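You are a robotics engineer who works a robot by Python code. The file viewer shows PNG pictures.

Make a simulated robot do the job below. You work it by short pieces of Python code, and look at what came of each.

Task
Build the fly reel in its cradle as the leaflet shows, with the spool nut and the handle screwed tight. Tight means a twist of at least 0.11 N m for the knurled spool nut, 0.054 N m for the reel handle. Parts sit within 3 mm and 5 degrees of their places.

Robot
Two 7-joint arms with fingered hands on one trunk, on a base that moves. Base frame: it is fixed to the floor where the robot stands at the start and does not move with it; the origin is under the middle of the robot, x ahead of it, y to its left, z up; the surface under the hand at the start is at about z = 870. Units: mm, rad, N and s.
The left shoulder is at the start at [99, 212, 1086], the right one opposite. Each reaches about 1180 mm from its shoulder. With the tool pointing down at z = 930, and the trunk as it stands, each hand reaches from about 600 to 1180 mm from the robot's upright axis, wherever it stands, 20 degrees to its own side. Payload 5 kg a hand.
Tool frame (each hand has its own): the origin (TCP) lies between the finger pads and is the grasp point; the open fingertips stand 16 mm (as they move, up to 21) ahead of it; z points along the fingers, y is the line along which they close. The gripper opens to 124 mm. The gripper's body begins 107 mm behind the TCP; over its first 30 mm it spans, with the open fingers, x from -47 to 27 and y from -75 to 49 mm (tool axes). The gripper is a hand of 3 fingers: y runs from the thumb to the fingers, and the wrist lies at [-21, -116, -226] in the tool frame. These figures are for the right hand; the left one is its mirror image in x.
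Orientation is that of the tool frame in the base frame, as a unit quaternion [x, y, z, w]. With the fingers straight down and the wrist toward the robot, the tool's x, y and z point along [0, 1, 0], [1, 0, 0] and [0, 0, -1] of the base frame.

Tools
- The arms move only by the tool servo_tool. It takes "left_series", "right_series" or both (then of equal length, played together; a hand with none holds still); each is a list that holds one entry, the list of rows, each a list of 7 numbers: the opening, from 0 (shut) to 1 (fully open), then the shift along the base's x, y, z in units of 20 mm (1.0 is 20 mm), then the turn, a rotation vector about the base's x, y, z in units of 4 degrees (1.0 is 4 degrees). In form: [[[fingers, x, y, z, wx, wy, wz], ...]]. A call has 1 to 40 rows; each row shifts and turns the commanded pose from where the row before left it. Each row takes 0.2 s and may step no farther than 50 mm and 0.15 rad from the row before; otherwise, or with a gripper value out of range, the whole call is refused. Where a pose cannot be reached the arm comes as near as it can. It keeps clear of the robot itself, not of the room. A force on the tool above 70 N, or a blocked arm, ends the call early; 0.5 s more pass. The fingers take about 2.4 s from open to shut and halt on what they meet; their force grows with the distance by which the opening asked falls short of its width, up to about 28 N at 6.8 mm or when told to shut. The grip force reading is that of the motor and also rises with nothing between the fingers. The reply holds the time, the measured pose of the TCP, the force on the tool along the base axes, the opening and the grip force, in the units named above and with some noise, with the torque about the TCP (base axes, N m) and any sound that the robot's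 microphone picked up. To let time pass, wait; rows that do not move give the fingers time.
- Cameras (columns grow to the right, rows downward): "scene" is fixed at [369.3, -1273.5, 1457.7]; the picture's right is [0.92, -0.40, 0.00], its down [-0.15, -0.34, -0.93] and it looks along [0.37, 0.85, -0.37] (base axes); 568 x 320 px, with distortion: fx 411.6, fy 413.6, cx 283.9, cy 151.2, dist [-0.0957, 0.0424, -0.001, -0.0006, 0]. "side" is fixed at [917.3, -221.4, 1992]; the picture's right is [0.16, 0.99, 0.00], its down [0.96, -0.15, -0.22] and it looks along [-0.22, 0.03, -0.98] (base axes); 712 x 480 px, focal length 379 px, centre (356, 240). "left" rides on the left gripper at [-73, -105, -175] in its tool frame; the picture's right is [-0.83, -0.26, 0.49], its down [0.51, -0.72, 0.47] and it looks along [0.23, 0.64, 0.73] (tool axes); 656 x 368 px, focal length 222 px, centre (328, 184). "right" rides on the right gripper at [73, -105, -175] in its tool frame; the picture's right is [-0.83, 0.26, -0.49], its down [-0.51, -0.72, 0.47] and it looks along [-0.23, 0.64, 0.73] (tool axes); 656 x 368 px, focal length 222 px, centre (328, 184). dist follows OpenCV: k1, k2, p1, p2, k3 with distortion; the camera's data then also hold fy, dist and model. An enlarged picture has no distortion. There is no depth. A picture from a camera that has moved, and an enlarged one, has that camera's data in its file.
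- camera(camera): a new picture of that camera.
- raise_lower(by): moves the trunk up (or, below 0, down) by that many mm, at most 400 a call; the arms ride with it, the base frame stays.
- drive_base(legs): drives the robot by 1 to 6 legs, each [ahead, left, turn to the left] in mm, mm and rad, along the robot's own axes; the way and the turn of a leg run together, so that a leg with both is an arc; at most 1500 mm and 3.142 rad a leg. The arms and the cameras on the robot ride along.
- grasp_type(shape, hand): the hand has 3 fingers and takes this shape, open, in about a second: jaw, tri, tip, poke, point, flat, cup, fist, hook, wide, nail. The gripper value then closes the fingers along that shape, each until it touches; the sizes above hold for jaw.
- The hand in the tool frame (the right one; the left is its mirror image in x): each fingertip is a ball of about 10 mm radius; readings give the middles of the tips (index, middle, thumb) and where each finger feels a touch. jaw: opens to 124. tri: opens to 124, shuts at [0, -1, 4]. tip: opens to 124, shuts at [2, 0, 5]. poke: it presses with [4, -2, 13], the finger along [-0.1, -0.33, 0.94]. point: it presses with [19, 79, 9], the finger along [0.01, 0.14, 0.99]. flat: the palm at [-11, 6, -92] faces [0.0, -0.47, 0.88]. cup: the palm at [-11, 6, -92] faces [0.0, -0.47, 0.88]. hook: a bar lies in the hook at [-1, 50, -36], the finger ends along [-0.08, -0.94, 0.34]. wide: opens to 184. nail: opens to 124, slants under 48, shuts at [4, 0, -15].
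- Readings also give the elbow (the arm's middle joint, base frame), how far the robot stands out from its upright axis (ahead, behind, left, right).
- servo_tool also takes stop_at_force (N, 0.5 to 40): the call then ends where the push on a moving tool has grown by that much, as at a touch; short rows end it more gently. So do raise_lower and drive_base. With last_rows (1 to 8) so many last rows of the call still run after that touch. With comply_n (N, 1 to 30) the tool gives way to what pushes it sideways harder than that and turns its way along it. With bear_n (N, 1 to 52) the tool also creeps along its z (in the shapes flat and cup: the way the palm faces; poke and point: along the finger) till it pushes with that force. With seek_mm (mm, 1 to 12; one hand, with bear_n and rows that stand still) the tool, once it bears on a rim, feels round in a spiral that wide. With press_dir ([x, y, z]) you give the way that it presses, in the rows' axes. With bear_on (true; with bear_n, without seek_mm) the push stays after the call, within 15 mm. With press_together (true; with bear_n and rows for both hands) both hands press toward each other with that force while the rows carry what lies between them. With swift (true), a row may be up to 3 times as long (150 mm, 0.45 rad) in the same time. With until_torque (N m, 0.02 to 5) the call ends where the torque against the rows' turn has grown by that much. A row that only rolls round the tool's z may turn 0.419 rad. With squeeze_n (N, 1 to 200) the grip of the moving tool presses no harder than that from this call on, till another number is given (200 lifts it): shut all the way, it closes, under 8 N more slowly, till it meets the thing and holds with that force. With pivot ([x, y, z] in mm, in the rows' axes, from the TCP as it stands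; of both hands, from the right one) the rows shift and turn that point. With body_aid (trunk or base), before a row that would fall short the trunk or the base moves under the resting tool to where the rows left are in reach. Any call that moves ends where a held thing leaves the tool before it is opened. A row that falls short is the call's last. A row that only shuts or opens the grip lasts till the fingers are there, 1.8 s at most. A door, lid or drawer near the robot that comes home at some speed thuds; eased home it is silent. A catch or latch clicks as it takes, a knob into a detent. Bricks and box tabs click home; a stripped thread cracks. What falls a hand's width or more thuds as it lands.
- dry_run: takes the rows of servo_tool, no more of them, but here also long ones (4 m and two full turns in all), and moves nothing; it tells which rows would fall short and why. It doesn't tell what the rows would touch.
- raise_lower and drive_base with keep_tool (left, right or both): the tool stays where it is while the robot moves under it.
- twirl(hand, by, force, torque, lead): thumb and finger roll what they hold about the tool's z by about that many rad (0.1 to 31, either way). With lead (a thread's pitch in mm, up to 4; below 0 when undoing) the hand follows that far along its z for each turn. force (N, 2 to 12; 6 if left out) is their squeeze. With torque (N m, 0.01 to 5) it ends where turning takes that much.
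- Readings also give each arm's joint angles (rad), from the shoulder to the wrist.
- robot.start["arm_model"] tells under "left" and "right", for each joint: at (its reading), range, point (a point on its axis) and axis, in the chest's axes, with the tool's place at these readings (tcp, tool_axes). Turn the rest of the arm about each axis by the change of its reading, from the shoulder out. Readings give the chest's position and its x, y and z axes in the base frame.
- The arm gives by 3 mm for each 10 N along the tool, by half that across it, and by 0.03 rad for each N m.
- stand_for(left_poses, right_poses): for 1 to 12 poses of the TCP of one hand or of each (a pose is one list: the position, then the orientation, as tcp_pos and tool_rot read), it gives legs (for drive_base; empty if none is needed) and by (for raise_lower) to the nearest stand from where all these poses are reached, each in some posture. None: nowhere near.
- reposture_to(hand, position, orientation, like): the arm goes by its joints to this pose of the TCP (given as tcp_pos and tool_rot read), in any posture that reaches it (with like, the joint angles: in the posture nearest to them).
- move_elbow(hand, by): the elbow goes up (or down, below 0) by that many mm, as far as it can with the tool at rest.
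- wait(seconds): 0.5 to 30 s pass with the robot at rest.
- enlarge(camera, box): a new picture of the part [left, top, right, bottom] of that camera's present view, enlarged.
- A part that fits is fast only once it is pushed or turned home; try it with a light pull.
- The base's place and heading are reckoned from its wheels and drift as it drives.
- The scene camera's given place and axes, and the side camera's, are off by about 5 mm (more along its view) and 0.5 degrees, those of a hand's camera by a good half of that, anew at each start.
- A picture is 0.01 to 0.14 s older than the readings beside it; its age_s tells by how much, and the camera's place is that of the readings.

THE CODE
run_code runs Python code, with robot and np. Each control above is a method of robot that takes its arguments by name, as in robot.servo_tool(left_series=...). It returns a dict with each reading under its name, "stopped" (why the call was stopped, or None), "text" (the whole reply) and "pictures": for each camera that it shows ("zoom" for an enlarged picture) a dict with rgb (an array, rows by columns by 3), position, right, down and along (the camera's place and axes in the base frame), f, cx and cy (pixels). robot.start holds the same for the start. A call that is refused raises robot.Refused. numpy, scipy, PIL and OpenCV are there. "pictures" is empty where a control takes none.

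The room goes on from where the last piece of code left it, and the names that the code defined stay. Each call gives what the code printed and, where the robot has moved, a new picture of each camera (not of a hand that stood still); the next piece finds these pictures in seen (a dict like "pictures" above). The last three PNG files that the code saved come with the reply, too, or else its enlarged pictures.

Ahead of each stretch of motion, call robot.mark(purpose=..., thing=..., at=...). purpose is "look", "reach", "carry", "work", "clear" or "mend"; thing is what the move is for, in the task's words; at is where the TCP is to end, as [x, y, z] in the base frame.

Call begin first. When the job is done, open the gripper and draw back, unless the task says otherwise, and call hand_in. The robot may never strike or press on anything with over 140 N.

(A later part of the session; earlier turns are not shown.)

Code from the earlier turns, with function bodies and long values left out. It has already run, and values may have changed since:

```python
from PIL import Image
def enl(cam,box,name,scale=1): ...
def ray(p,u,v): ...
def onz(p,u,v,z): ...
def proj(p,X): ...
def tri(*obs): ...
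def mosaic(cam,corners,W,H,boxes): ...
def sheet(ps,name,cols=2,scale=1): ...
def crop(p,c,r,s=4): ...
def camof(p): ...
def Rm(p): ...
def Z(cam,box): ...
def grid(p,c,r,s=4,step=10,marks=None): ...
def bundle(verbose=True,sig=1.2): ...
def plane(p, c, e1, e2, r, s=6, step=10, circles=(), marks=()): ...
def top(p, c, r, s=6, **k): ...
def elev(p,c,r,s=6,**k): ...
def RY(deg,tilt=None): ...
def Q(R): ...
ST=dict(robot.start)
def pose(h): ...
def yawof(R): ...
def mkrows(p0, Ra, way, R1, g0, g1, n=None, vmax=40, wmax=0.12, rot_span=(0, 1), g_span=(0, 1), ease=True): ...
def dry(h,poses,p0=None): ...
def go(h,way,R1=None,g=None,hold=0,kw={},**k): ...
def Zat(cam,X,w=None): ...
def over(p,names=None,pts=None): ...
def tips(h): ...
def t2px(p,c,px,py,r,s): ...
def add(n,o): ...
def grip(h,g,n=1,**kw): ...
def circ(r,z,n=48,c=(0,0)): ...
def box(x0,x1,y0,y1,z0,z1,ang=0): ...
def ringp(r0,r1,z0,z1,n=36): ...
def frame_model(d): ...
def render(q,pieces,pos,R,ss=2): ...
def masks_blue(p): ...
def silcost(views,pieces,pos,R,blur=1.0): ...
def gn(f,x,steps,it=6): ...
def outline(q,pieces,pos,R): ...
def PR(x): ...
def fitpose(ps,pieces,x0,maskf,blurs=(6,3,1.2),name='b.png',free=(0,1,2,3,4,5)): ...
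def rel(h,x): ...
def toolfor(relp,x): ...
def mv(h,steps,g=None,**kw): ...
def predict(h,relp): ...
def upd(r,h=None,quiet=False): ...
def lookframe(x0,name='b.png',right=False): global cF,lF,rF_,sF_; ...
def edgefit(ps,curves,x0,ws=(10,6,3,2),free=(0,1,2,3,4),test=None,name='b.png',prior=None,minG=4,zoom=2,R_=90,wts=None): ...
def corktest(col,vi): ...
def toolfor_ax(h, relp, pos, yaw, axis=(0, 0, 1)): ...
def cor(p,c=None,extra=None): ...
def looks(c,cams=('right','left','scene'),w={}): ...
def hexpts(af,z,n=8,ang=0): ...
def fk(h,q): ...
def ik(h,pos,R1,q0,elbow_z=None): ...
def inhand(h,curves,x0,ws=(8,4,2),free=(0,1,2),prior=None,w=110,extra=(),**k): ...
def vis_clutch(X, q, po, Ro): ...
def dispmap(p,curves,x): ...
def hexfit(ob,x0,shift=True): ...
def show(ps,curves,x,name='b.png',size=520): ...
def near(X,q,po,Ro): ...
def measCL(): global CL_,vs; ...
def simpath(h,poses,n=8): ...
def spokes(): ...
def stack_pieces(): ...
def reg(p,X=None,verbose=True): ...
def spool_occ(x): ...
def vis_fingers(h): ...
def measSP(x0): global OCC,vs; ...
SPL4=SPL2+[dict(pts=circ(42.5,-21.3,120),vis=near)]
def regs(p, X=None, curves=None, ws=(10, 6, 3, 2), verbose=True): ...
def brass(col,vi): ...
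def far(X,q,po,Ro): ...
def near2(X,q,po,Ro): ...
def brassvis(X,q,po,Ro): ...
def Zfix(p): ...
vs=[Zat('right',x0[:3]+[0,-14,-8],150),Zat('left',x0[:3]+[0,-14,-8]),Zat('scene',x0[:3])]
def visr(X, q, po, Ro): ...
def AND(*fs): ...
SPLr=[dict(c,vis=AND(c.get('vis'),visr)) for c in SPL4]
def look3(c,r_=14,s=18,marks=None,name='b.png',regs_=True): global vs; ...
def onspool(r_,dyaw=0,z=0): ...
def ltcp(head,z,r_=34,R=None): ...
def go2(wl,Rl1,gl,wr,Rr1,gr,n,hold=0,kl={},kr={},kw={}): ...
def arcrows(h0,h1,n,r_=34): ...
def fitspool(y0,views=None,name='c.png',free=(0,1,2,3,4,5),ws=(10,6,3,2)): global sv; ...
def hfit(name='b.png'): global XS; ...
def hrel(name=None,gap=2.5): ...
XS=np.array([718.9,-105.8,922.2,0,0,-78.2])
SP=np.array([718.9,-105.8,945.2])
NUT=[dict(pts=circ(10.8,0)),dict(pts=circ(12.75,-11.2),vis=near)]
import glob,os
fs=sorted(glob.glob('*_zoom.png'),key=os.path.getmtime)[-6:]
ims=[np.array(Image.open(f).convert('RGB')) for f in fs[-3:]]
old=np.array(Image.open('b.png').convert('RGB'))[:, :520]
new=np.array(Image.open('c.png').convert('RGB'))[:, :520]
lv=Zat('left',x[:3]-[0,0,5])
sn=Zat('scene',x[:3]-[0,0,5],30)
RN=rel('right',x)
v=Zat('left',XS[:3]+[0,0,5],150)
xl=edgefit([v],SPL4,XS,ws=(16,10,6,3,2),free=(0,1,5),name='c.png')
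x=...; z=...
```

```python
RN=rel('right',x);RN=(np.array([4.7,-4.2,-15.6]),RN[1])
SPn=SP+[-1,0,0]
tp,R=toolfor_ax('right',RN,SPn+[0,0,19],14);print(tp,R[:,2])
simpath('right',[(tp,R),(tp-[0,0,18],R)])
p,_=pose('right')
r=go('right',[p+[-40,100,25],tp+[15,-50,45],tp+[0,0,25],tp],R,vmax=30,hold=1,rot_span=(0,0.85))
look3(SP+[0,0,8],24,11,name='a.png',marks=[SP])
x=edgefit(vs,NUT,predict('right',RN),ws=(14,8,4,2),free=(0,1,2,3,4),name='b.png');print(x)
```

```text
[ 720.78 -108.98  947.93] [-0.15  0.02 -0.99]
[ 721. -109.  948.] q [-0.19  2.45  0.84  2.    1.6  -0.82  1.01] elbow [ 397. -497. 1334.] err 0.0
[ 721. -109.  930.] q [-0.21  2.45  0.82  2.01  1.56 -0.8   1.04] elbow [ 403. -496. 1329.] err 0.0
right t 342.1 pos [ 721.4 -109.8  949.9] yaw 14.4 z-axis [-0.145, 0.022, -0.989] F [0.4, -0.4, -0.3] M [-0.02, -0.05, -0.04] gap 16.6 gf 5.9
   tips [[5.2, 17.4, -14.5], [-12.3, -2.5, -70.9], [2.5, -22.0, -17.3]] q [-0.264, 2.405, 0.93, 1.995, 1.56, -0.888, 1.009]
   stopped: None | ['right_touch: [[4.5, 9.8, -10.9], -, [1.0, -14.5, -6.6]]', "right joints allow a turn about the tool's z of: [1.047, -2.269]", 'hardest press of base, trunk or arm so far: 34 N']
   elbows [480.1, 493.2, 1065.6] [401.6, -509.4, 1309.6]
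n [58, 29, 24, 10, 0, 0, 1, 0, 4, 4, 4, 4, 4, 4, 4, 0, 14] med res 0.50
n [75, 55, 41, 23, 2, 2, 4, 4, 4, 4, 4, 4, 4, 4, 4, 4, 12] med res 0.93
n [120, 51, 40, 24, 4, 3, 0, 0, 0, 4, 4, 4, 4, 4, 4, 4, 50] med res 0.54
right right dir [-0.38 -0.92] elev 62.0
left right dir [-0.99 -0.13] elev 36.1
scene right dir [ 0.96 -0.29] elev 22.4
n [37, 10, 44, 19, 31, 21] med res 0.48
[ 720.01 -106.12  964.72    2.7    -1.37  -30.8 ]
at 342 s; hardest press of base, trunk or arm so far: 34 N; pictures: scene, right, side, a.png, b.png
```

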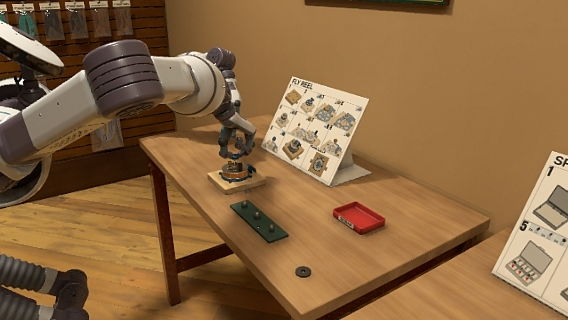

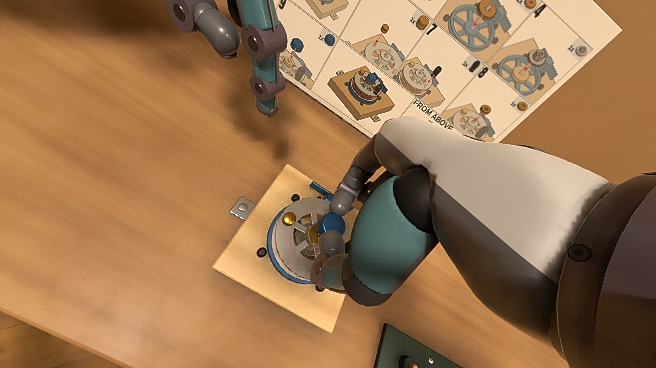

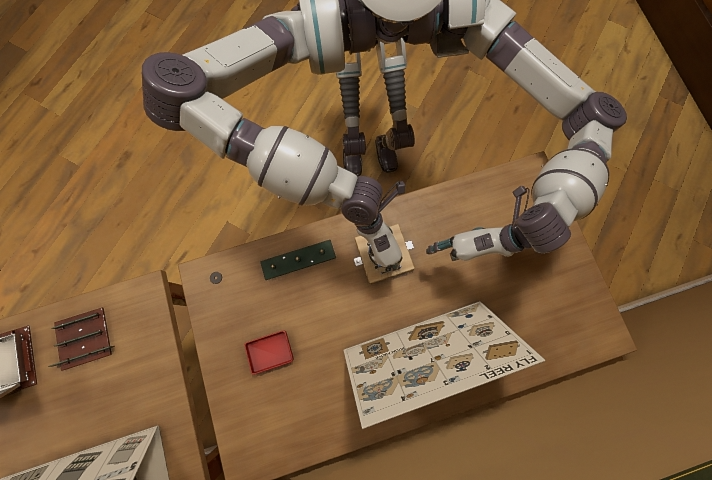

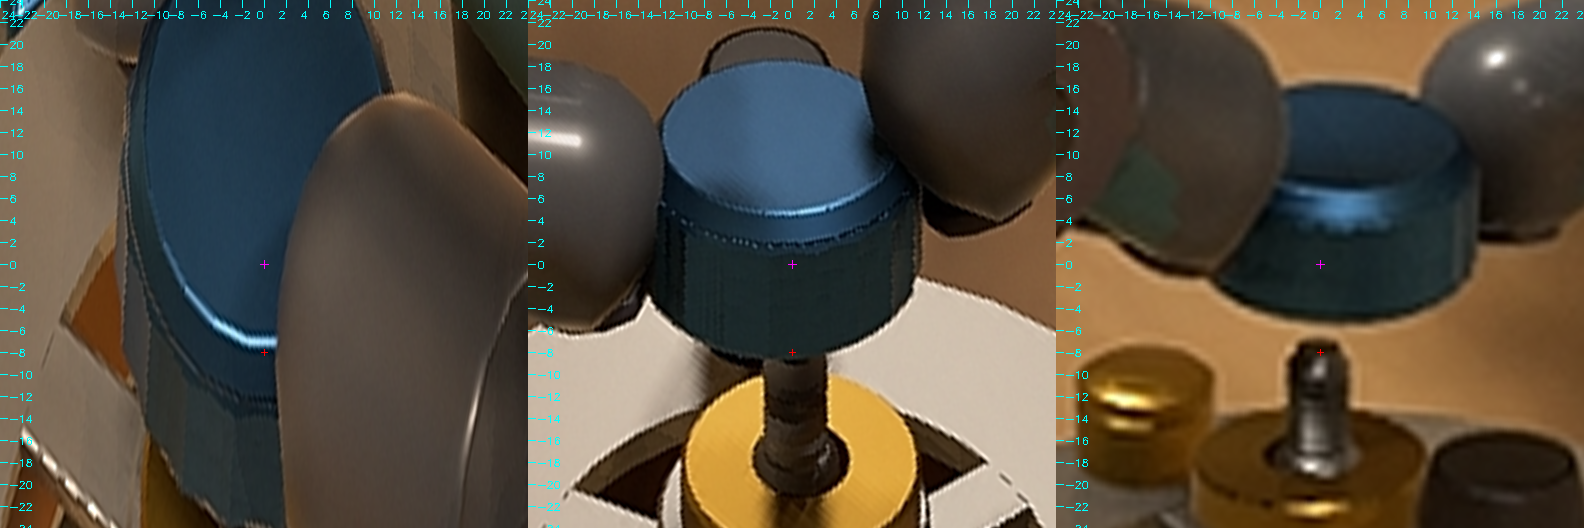

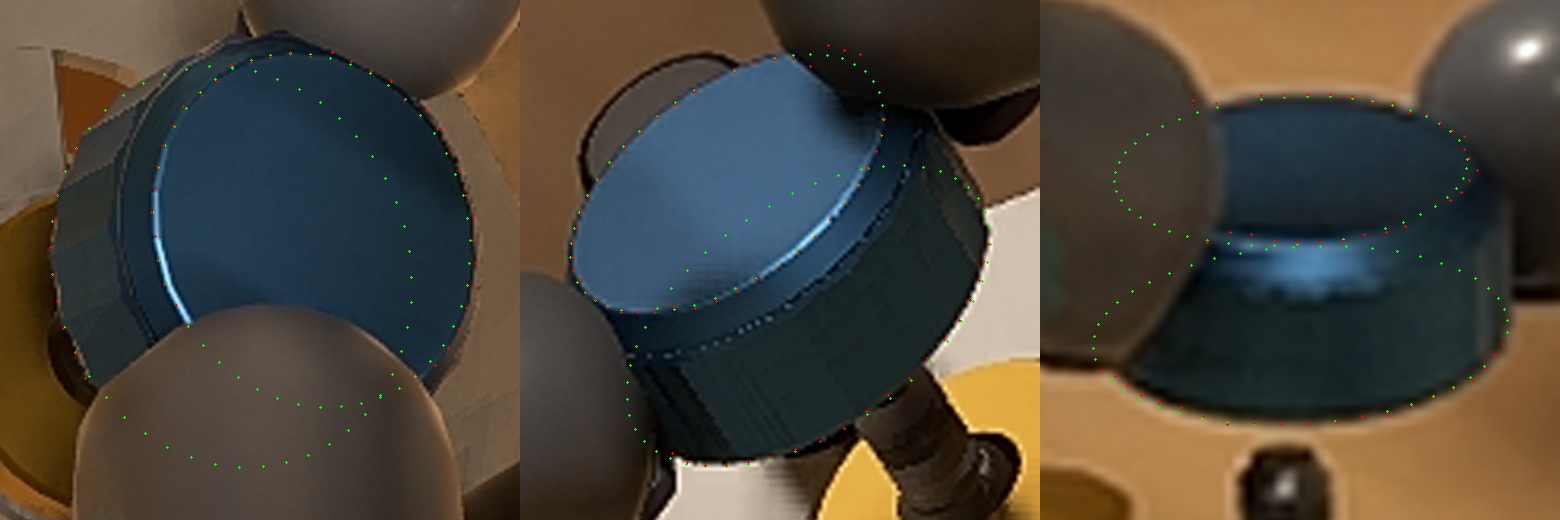

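```python
p,R=pose('right');pv=R@np.array([4.0,-2.6,-4.5])
r=mv('right',[[-0.7,-0.1,-2,-1.25,0.65,0],[-0.6,-0.1,-2,-1.25,0.65,0],[0,0,-1.5],[0,0,0]],pivot=pv.tolist())
look3(SP+[0,0,4],20,13,name='a.png',marks=[SP])
x=edgefit(vs,NUT,np.r_[718.8,-105.8,959.2,0,0,0],ws=(14,8,4,2),free=(0,1,2,3,4),name='b.png');print(x,PR(x)[0]+PR(x)[1]@[0,0,-11.2])
```

```text
right t 343.1 pos [ 720.3 -108.1  943.5] yaw 14.1 z-axis [-0.164, -0.022, -0.986] F [-0.1, 0.1, -0.4] M [0.0, 0.0, 0.03] gap 16.6 gf 5.8
   tips [[5.2, 17.4, -14.5], [-12.3, -2.5, -70.9], [2.5, -22.0, -17.3]] q [-0.262, 2.436, 0.922, 1.984, 1.573, -0.922, 1.002]
   stopped: None | ['right_touch: [[5.0, 9.1, -11.3], -, [0.9, -13.5, -7.3]]', "right joints allow a turn about the tool's z of: [1.047, -2.094]", 'hardest press of base, trunk or arm so far: 34 N']
   elbows [480.1, 493.2, 1065.6] [409.6, -501.5, 1314.4]
n [48, 32, 22, 11, 0, 0, 0, 0, 4, 4, 4, 4, 4, 4, 0, 0, 16] med res 0.73
n [72, 53, 43, 21, 1, 4, 4, 4, 4, 4, 4, 2, 4, 4, 4, 4, 14] med res 0.99
n [120, 52, 36, 24, 4, 2, 0, 0, 0, 4, 4, 4, 4, 4, 4, 4, 50] med res 0.54
right right dir [-0.46 -0.89] elev 61.2
left right dir [-0.99 -0.13] elev 36.6
scene right dir [ 0.96 -0.29] elev 22.6
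n [36, 11, 43, 19, 29, 21] med res 0.43
[ 718.91 -105.95  959.27    0.06    0.1     0.  ] [ 718.89 -105.94  948.07]
at 343 s; hardest press of base, trunk or arm so far: 34 N; pictures: scene, right, side, a.png, b.png
```

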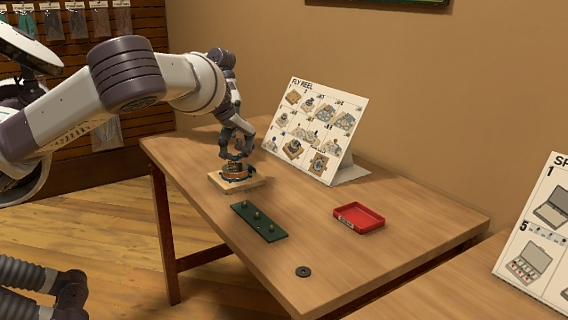

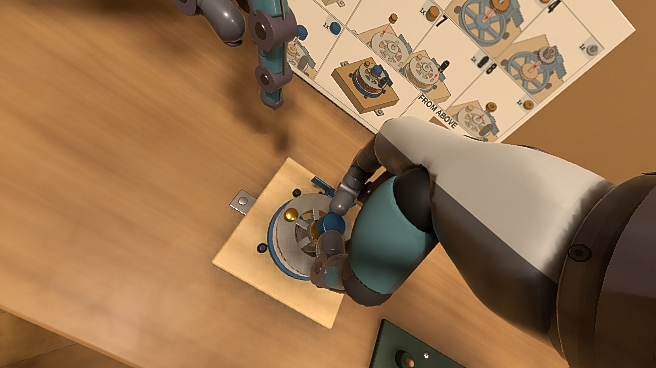

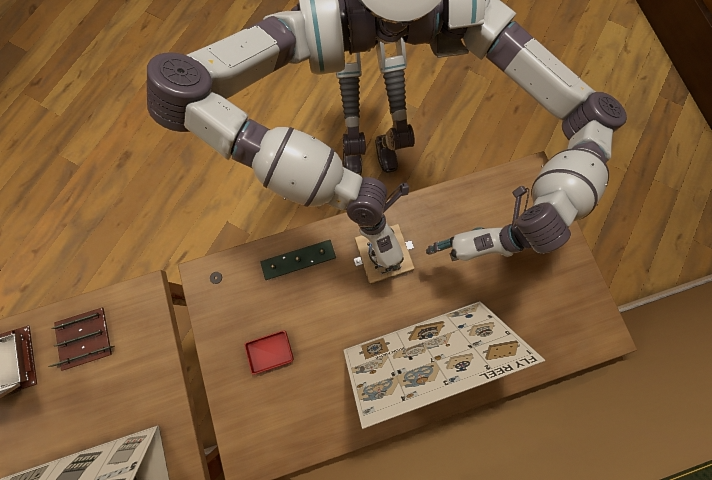

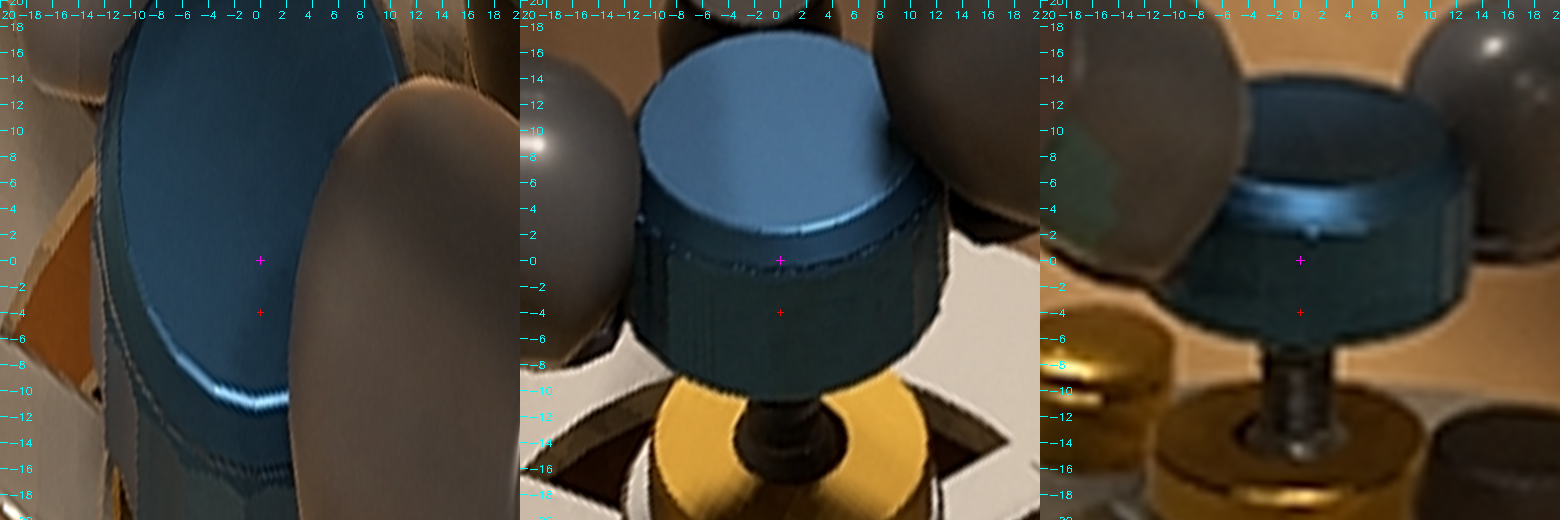

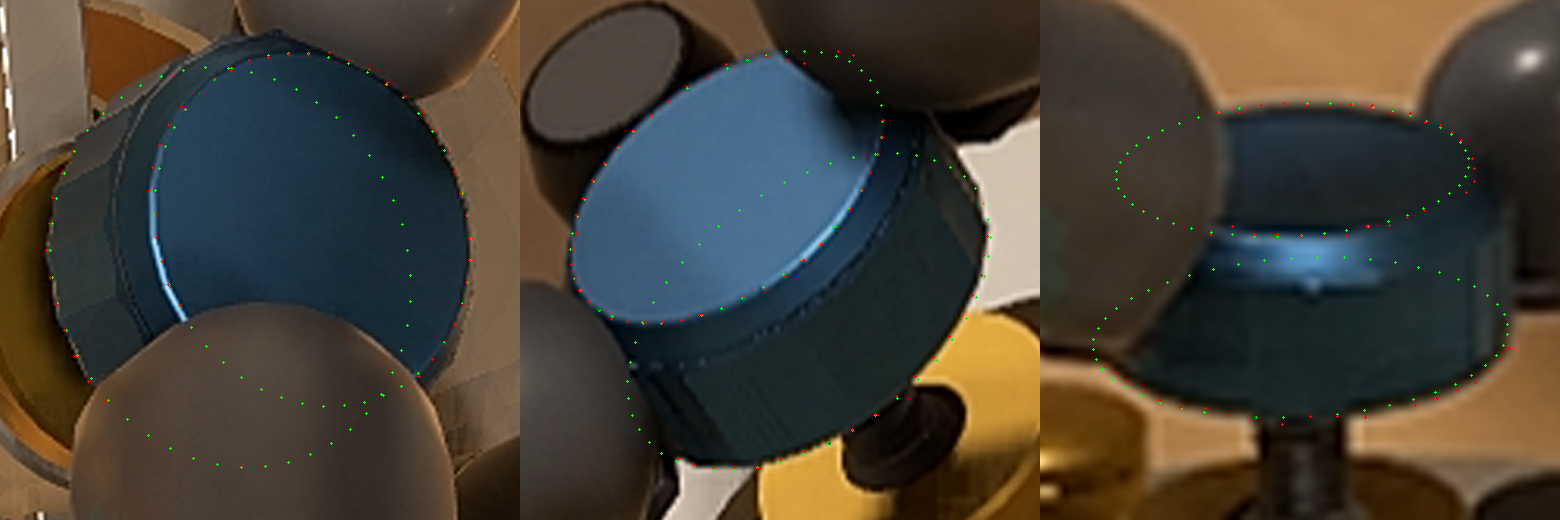

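```python
r=mv('right',[[0,0,-1.5]]*2+[[0,0,-1.2]]*4+[[0,0,-0.8]]*8,stop_at_force=2.2)
look3(SP+[0,0,-4],20,13,name='a.png',marks=[SP])
x=edgefit(vs,NUT,np.r_[718.8,-105.8,959.27-(943.5-pose('right')[0][2]),0,0,0],ws=(14,8,4,2),free=(0,1,2,3,4),name='b.png');print(x,PR(x)[0]+PR(x)[1]@[0,0,-11.2])
```

```text
right t 345.2 pos [ 719.9 -108.9  937.2] yaw 14.1 z-axis [-0.164, -0.022, -0.986] F [0.1, 1.1, 0.2] M [-0.02, 0.01, -0.03] gap 15.3 gf 6.2
   tips [[5.8, 17.5, -13.9], [-12.3, -2.5, -70.9], [3.5, -21.1, -16.2]] q [-0.284, 2.426, 0.944, 1.988, 1.553, -0.935, 1.011]
   stopped: stopped in row 8 (right hand): the force on the tool changed by as much as was asked; the commanded pose now lies on the row's line, as far along as the tool got | ['right_touch: [[2.7, 8.8, -10.3], -, [1.1, -14.9, -6.8]]', "right joints allow a turn about the tool's z of: [1.047, -2.094]", 'hardest press of base, trunk or arm so far: 34 N', "stopped in row 8 (right hand): the force on the tool changed by as much as was asked; the commanded pose now lies on the row's line, as far along as the tool got"]
   elbows [482.2, 498.7, 1059.5] [413.0, -502.9, 1301.6]
n [40, 28, 21, 7, 0, 0, 0, 0, 4, 4, 4, 4, 4, 4, 0, 0, 17] med res 0.73
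n [64, 46, 41, 12, 0, 1, 4, 4, 4, 4, 4, 2, 4, 4, 4, 4, 17] med res 1.04
n [114, 51, 42, 24, 3, 4, 0, 0, 0, 4, 4, 4, 4, 4, 4, 4, 50] med res 0.75
right right dir [-0.47 -0.88] elev 61.3
left right dir [-0.99 -0.13] elev 37.6
scene right dir [ 0.96 -0.29] elev 22.9
n [36, 11, 43, 19, 30, 21] med res 0.29
[ 718.32 -105.45  951.16   -0.51   -2.33    0.  ] [ 718.77 -105.55  939.97]
at 345 s; hardest press of base, trunk or arm so far: 34 N; pictures: scene, right, side, a.png, b.png
```

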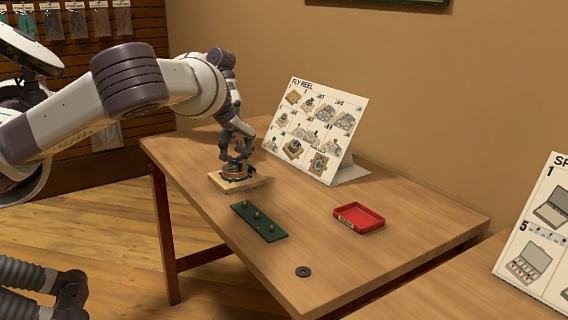

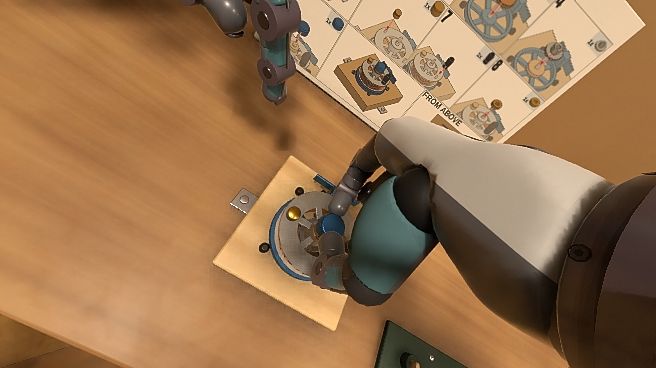

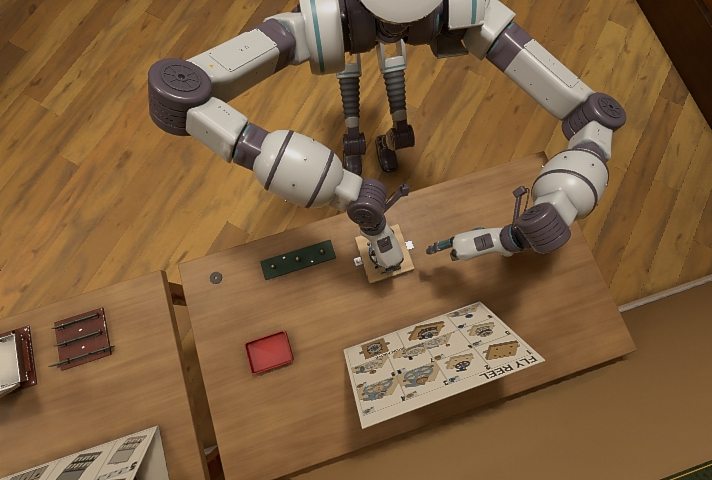

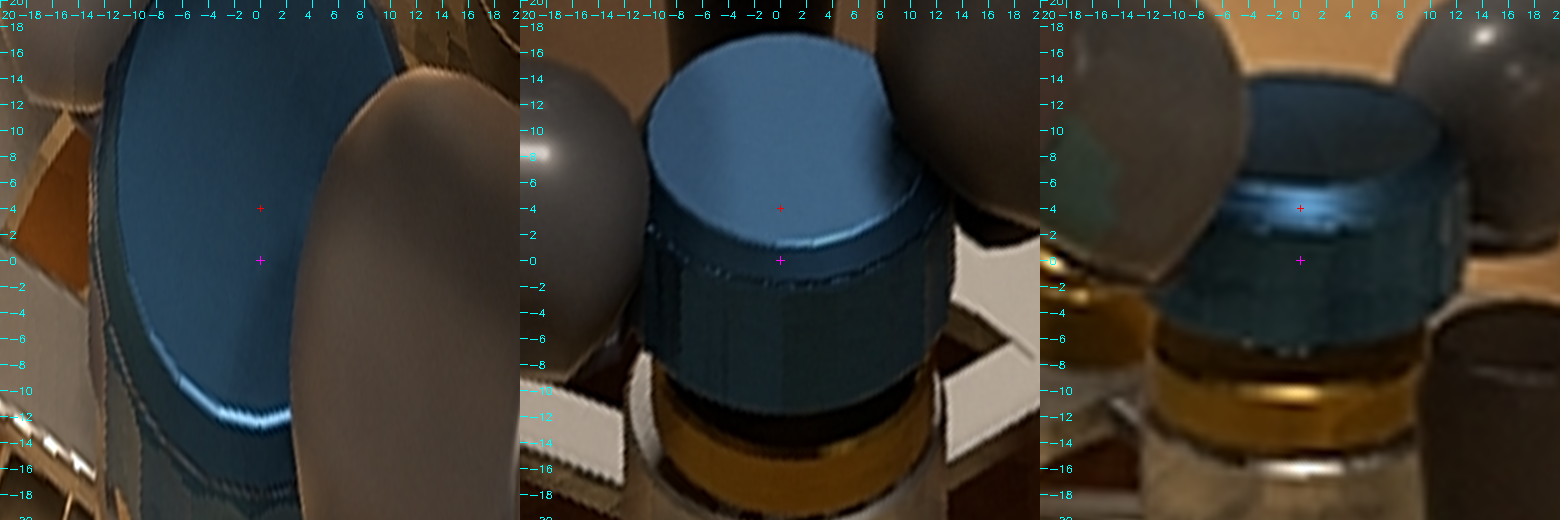

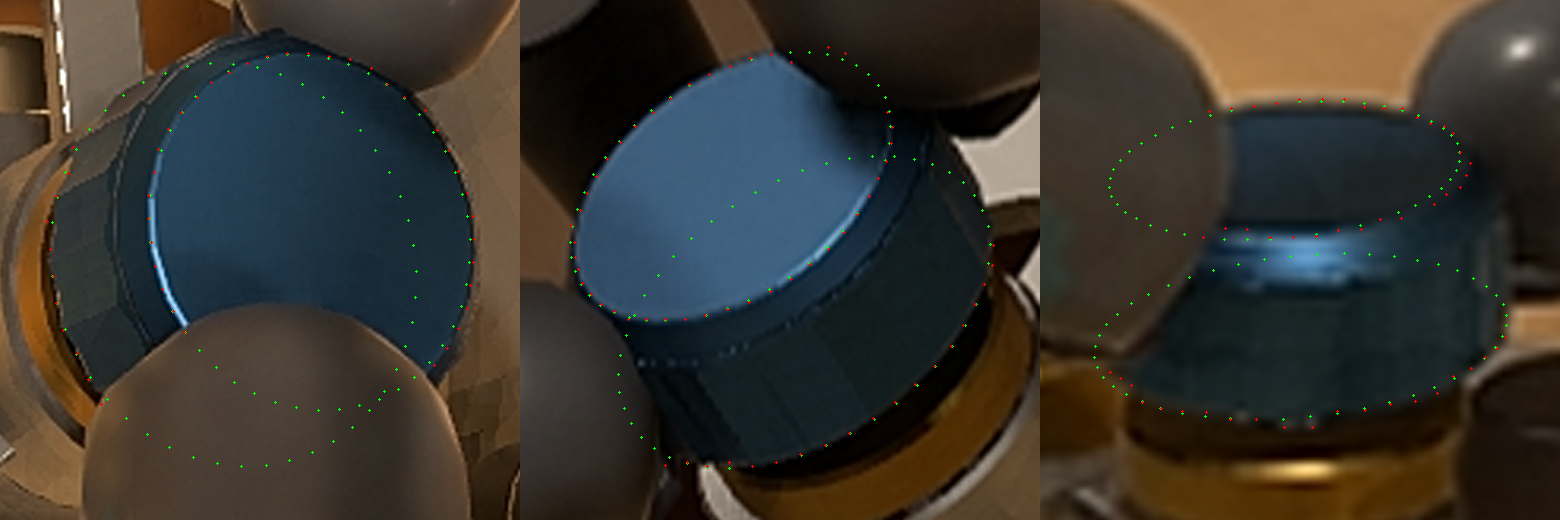

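```python
def nrel(name=None):
    z=Zat('right',XS[:3]+[0,0,10],170)
    x=edgefit([z],SPLr,XS,ws=(12,8,4,2),free=(0,1,2),name=name,prior=(XS,[9,9,3,1,1,9]))
    p,R=pose('right');return x
p,R=pose('right')
z=Zat('right',SP,120);xa=edgefit([z],NUT,np.r_[p+R@np.array([4.7,-4.2,-16]),0,-1,0],ws=(12,8,4,2),free=(0,1),name=None);print(xa)
R1=RY(13);tp=np.r_[xa[:2]+[0.3,0],xa[2]-6.7]-R1@np.array([3.7,-1.3,-15]);print(tp)
simpath('right',[(tp,R1)])
robot.mark(purpose='work',thing='spool nut',at=tp.tolist())
r=grip('right',0.29,1)
r=go('right',[tp],R1,n=4,hold=1)
look3(SP+[0,0,-1],26,10,name='a.png',marks=[SP,tips('right')[0],tips('right')[2]])
x=edgefit(vs,NUT,np.r_[718.8,-105.8,951,0,0,0],ws=(14,8,4,2),free=(0,1,2,3,4),name='b.png');print(x,PR(x)[0]+PR(x)[1]@[0,0,-11.2])
z,xa=inhand('right',NUT,xa,ws=(14,8,4,2),free=(0,1,2),name=None,prior=(xa,[5,5,1,1,1,1]));print(xa,rel('right',xa)[0])
```

```text
n [35, 11] med res 0.51
[ 714.62 -104.27  953.76    0.     -1.      0.  ]
[ 717.02 -107.58  932.06]
[ 717. -108.  932.] q [-0.27  2.38  0.92  2.11  1.26 -0.9   1.24] elbow [ 401. -519. 1299.] err 0.0
right t 346.7 pos [ 719.9 -109.1  937.1] yaw 14.1 z-axis [-0.164, -0.022, -0.986] F [-0.8, -0.3, -0.1] M [0.0, 0.0, 0.0] gap 36.2 gf 0.1
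   tips [[4.7, 27.7, -14.5], [-12.3, -4.2, -57.9], [3.5, -29.0, -16.2]] q [-0.284, 2.426, 0.944, 1.988, 1.552, -0.937, 1.009]
   stopped: None | ['left_mean force: [0.11, -0.1, -0.1]', 'right_mean force: [0.11, 0.24, -0.09]', "right joints allow a turn about the tool's z of: [1.047, -2.094]", 'hardest press of base, trunk or arm so far: 34 N']
   elbows [482.2, 498.7, 1059.5] [413.0, -502.9, 1301.6]
right t 348.0 pos [ 717.7 -107.5  931.3] yaw 12.8 z-axis [-0.002, 0.004, -1.0] F [0.0, -0.4, 0.9] M [0.06, 0.03, 0.01] gap 36.3 gf 0.0
   tips [[4.7, 27.7, -14.5], [-12.3, -4.0, -57.5], [3.5, -29.0, -16.2]] q [-0.264, 2.389, 0.913, 2.107, 1.271, -0.885, 1.244]
   stopped: None | ["right joints allow a turn about the tool's z of: [1.222, -2.443]", 'hardest press of base, trunk or arm so far: 34 N']
   elbows [482.2, 498.7, 1059.5] [400.1, -517.6, 1302.4]
n [55, 25, 19, 2, 0, 0, 0, 0, 4, 4, 4, 4, 4, 4, 0, 0, 20] med res 0.81
n [61, 47, 41, 12, 1, 1, 4, 4, 4, 4, 3, 4, 4, 4, 4, 4, 15] med res 0.76
n [100, 47, 39, 24, 4, 3, 0, 0, 0, 4, 4, 4, 4, 4, 4, 4, 50] med res 0.74
right right dir [-0.35 -0.94] elev 51.3
left right dir [-0.99 -0.13] elev 37.1
scene right dir [ 0.96 -0.29] elev 22.8
n [48, 17, 48, 19, 48, 21] med res 0.43
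[ 718.58 -105.57  951.25   -0.67   -0.87    0.  ] [ 718.75 -105.7   940.05]
n [48, 17] med res 0.49
[ 715.24 -105.42  951.59    0.     -1.      0.  ] [  2.66  -1.95 -20.28]
at 348 s; hardest press of base, trunk or arm so far: 34 N; pictures: scene, right, side, a.png, b.png
```

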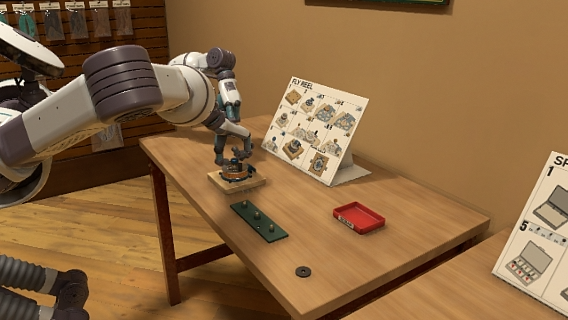

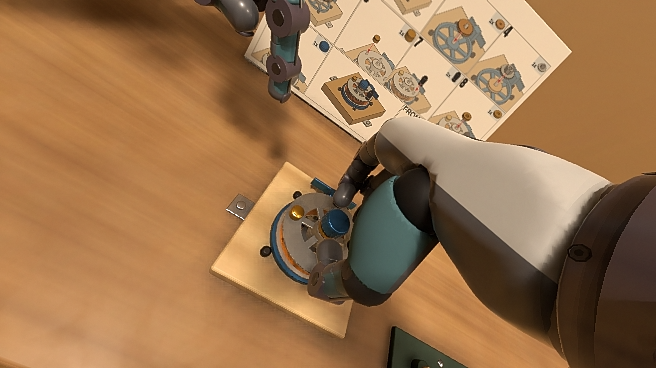

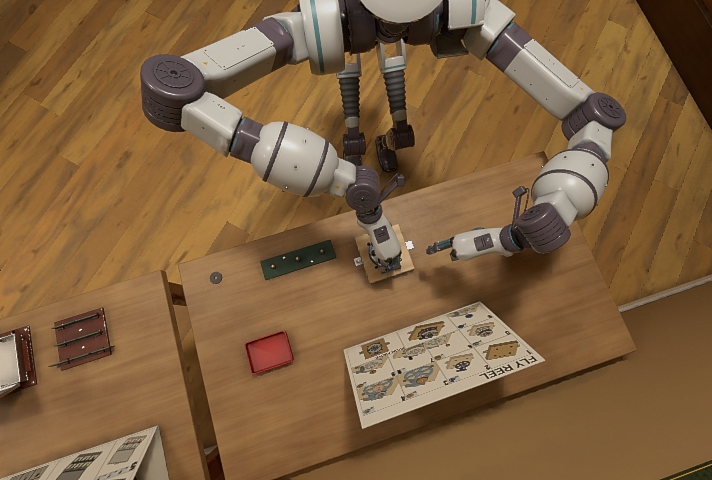

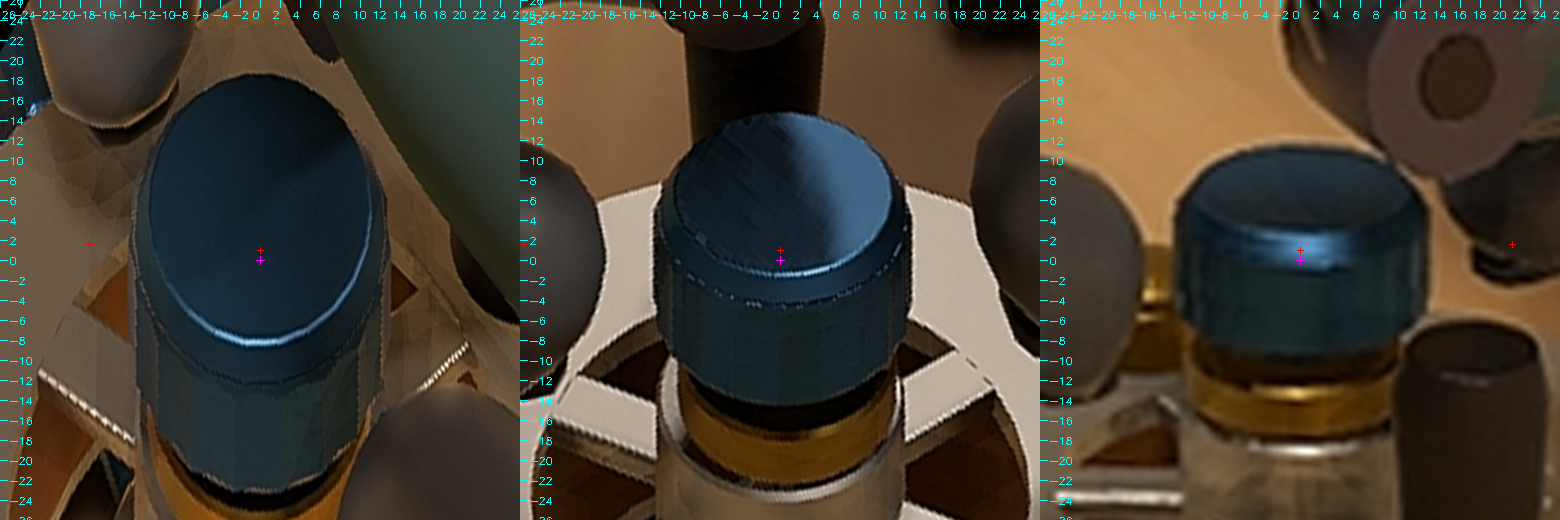

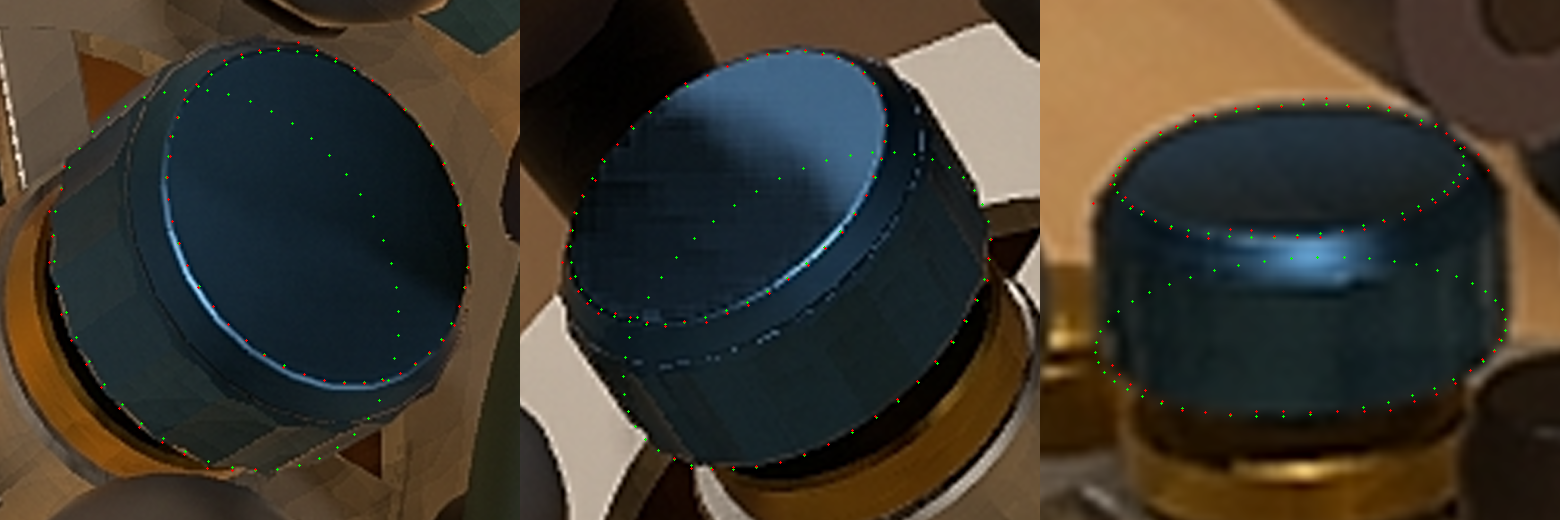

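```python
r=mv('right',[[0.1,-0.5,-1.0],[0.1,-0.5,-1.0],[0,0,0]],g=0.24)
z,xa=inhand('right',NUT,xa,ws=(14,8,4,2),free=(0,1,2),name=None,prior=(xa,[5,5,0.7,1,1,1]));rp=rel('right',xa)[0];print(xa,rp)
if abs(rp[0]-4)<2.0:
    r=grip('right',0.0,1,squeeze_n=5)
    r=mv('right',[[0,0,-0.5]]*2+[[0,0,0]],stop_at_force=3)
    r=upd(robot.twirl(hand='right',by=6.3,force=5,lead=1.0),'right')
look3(SP+[0,0,-1],26,10,name='a.png',marks=[SP,tips('right')[0],tips('right')[2]])
x=edgefit(vs,NUT,np.r_[718.8,-105.8,950.4,0,0,0],ws=(14,8,4,2),free=(0,1,2,3,4),name='b.png');print(x,PR(x)[0]+PR(x)[1]@[0,0,-11.2])
```

```text
right t 349.1 pos [ 717.6 -108.4  930.5] yaw 12.8 z-axis [-0.003, 0.002, -1.0] F [0.1, 0.2, 0.8] M [0.04, 0.03, 0.0] gap 30.0 gf 0.0
   tips [[3.9, 25.0, -13.8], [-12.3, -4.0, -57.5], [3.1, -25.5, -17.7]] q [-0.265, 2.388, 0.909, 2.105, 1.269, -0.883, 1.243]
   stopped: None | ["right joints allow a turn about the tool's z of: [1.222, -2.443]", 'hardest press of base, trunk or arm so far: 34 N']
   elbows [482.2, 498.7, 1059.5] [400.2, -519.6, 1300.8]
n [48, 13] med res 0.41
[ 714.07 -103.18  953.23    0.     -1.      0.  ] [  5.94  -2.34 -22.7 ]
right t 350.4 pos [ 719.  -109.3  928.8] yaw 12.9 z-axis [-0.005, 0.004, -1.0] F [3.1, -0.3, 0.0] M [-0.01, 0.05, -0.02] gap 21.0 gf 4.8
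   tips [[4.4, 17.8, -14.7], [-11.7, -4.0, -63.1], [3.2, -21.9, -16.4]] q [-0.267, 2.389, 0.909, 2.103, 1.269, -0.883, 1.243]
   stopped: None | ['left_mean force: [-0.37, -0.13, -0.05]', 'right_mean force: [0.93, 0.2, 0.12]', 'right_touch: [[4.9, 11.8, -14.9], -, [4.2, -13.0, -17.5]]', "right joints allow a turn about the tool's z of: [1.222, -2.443]", 'hardest press of base, trunk or arm so far: 34 N']
   elbows [482.2, 498.7, 1059.5] [400.0, -517.2, 1302.4]
right t 351.1 pos [ 719.  -109.2  928.5] yaw 12.8 z-axis [-0.003, 0.005, -1.0] F [2.8, -0.5, 1.7] M [0.01, 0.04, -0.01] gap 19.9 gf 5.4
   tips [[4.4, 17.8, -14.7], [-11.6, -3.4, -68.2], [3.2, -21.9, -16.4]] q [-0.267, 2.389, 0.909, 2.103, 1.267, -0.883, 1.244]
   stopped: None | ['right_touch: [[4.8, 12.4, -15.4], -, [3.0, -13.6, -18.4]]', "right joints allow a turn about the tool's z of: [1.222, -2.443]", 'hardest press of base, trunk or arm so far: 34 N']
   elbows [482.2, 498.7, 1059.5] [400.0, -517.2, 1302.4]
right t 375.5 pos [ 717.5 -108.1  927.5] yaw 12.9 z-axis [-0.002, 0.004, -1.0] F [0.9, 0.2, 0.5] M [0.01, -0.02, -0.01] gap 26.8 gf 0.2
   tips [[10.4, 22.2, -14.7], [-11.5, -3.9, -60.0], [-2.9, -24.2, -16.7]] q [-0.269, 2.389, 0.908, 2.107, 1.262, -0.883, 1.248]
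   stopped: None | ['hardest press of base, trunk or arm so far: 34 N', 'fingers rolled: 6.283', 'strokes: 12']
   elbows [482.2, 498.7, 1059.5] [404.7, -515.9, 1299.7]
n [57, 25, 24, 7, 0, 1, 0, 0, 4, 4, 4, 4, 4, 4, 0, 0, 20] med res 0.78
n [55, 44, 35, 10, 0, 1, 0, 1, 4, 4, 4, 3, 4, 4, 4, 4, 15] med res 0.86
n [92, 44, 32, 24, 4, 3, 0, 0, 0, 4, 4, 2, 4, 4, 4, 4, 50] med res 0.75
right right dir [-0.35 -0.94] elev 50.8
left right dir [-0.99 -0.13] elev 37.1
scene right dir [ 0.96 -0.29] elev 22.8
n [48, 16, 47, 19, 48, 17] med res 0.49
[ 718.52 -105.68  949.86   -1.14   -2.47    0.  ] [ 719.01 -105.91  938.68]
at 375 s; hardest press of base, trunk or arm so far: 34 N; pictures: scene, right, side, a.png, b.png
```

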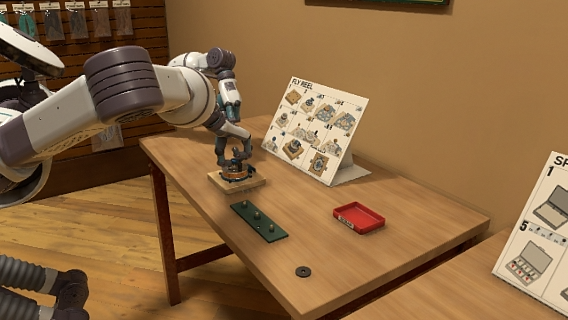

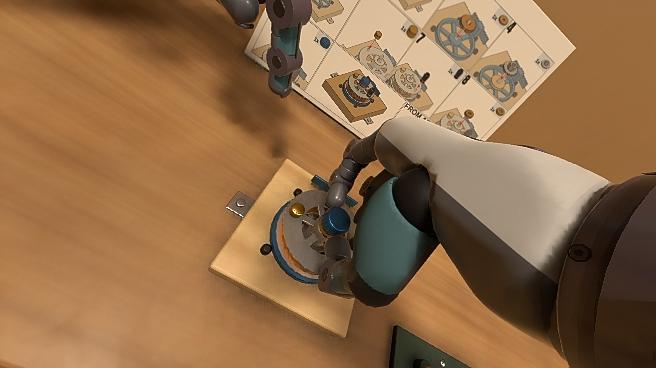

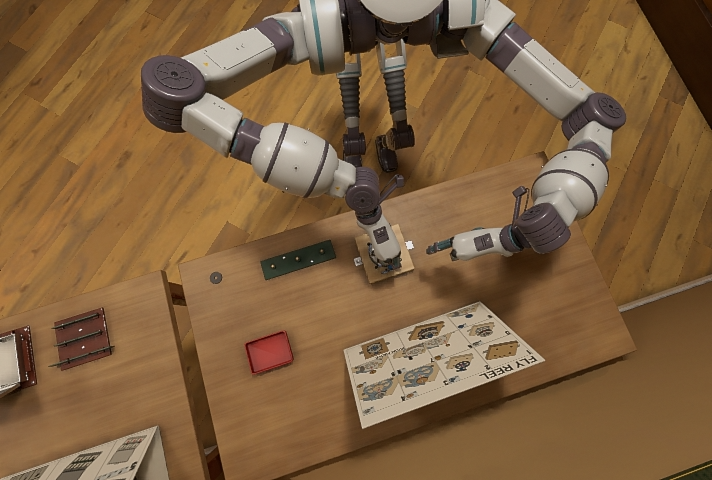

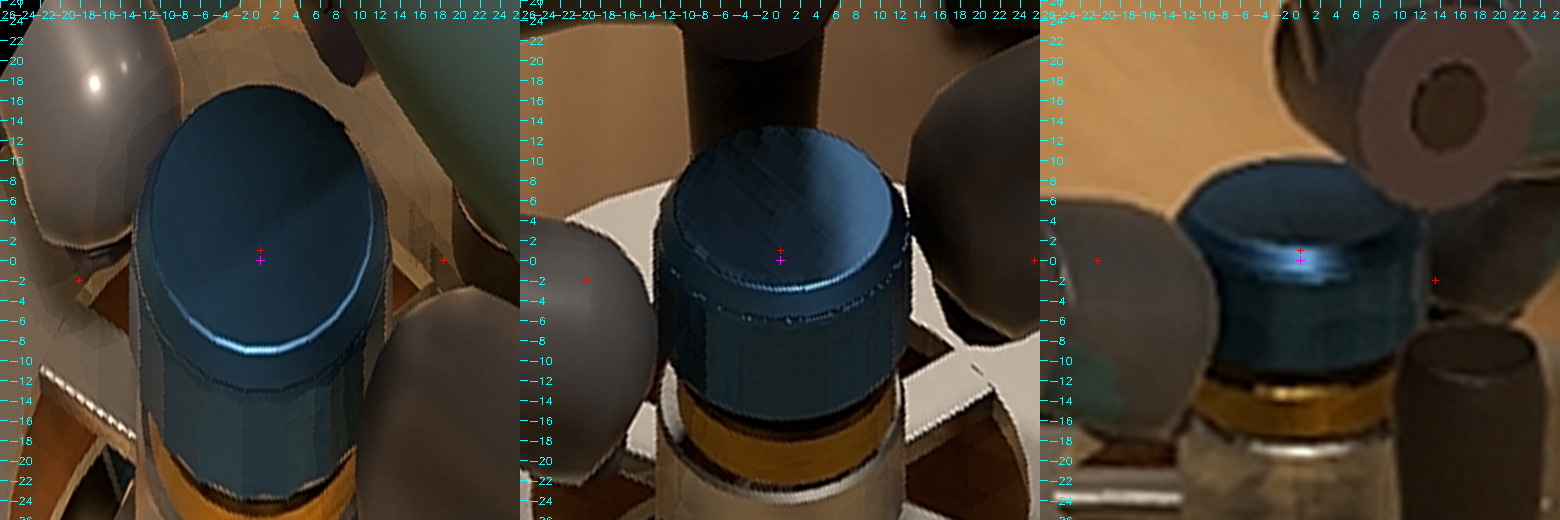

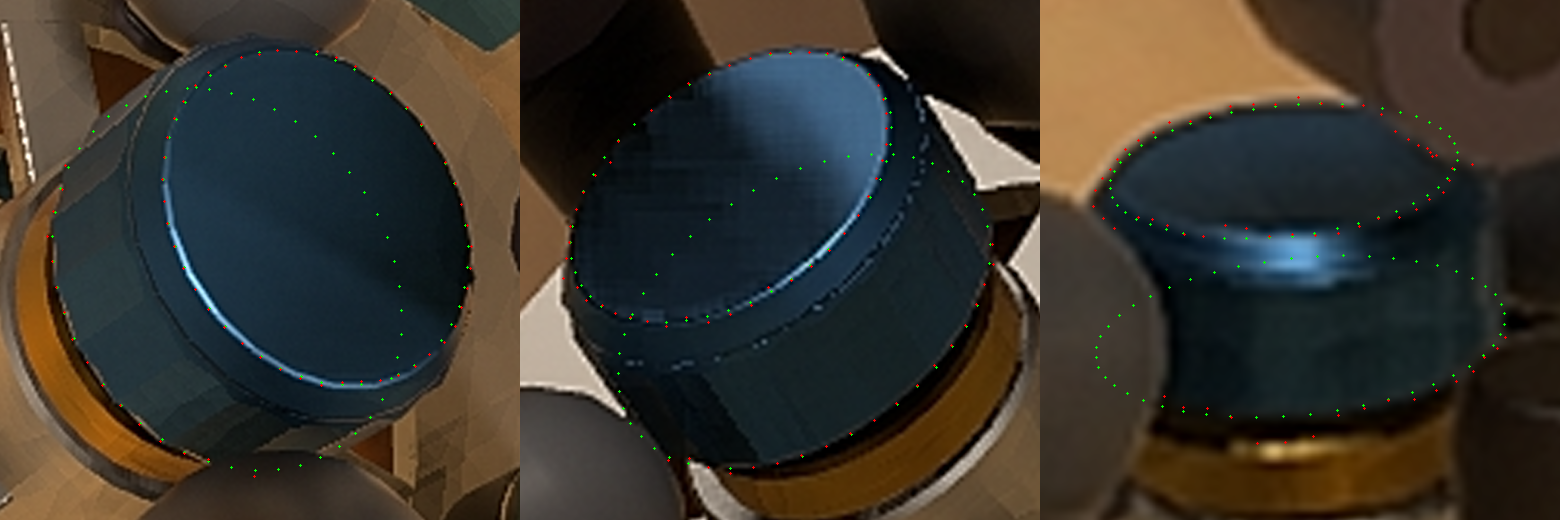

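```python
r=upd(robot.twirl(hand='right',by=15,force=5,lead=1.2),'right')
look3(SP+[0,0,-4],26,10,name='a.png',marks=[SP,tips('right')[0],tips('right')[2]])
x=edgefit(vs,NUT,np.r_[718.8,-105.8,947,0,0,0],ws=(14,8,4,2),free=(0,1,2,3,4),name='b.png');print(x,PR(x)[0]+PR(x)[1]@[0,0,-11.2])
```

```text
right t 409.6 pos [ 716.9 -108.5  926.6] yaw 12.9 z-axis [-0.003, 0.005, -1.0] F [-0.6, -0.7, -0.1] M [-0.02, 0.03, 0.0] gap 30.4 gf 0.0
   tips [[4.9, 24.3, -15.0], [-11.5, -3.9, -60.0], [3.3, -25.4, -17.0]] q [-0.271, 2.389, 0.908, 2.107, 1.258, -0.881, 1.25]
   stopped: it turns too hard, or the strokes slip, at about 0.12 N m | ['left_mean force: [-0.08, -0.09, 0.03]', 'right_mean force: [1.34, 0.24, 0.28]', 'hardest press of base, trunk or arm so far: 34 N', 'fingers rolled: 9.442', 'strokes: 16', 'stopped: it turns too hard, or the strokes slip, at about 0.12 N m']
   elbows [482.2, 498.7, 1059.5] [401.2, -517.4, 1300.4]
n [13, 11, 19, 7, 0, 0, 0, 0, 4, 0, 4, 0, 3, 4, 0, 0, 22] med res 1.44
n [64, 44, 41, 8, 2, 1, 2, 4, 4, 4, 2, 4, 4, 4, 4, 4, 16] med res 0.77
n [88, 46, 34, 24, 4, 2, 0, 0, 0, 4, 4, 4, 4, 4, 4, 4, 50] med res 0.73
right right dir [-0.35 -0.94] elev 50.9
left right dir [-0.99 -0.13] elev 37.5
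scene right dir [ 0.96 -0.29] elev 22.9
n [48, 14, 33, 16, 46, 17] med res 0.98
[ 715.04 -104.43  947.11   -0.48   -2.85    0.  ] [ 715.59 -104.52  935.93]
at 410 s; hardest press of base, trunk or arm so far: 34 N; pictures: scene, right, side, a.png, b.png
```

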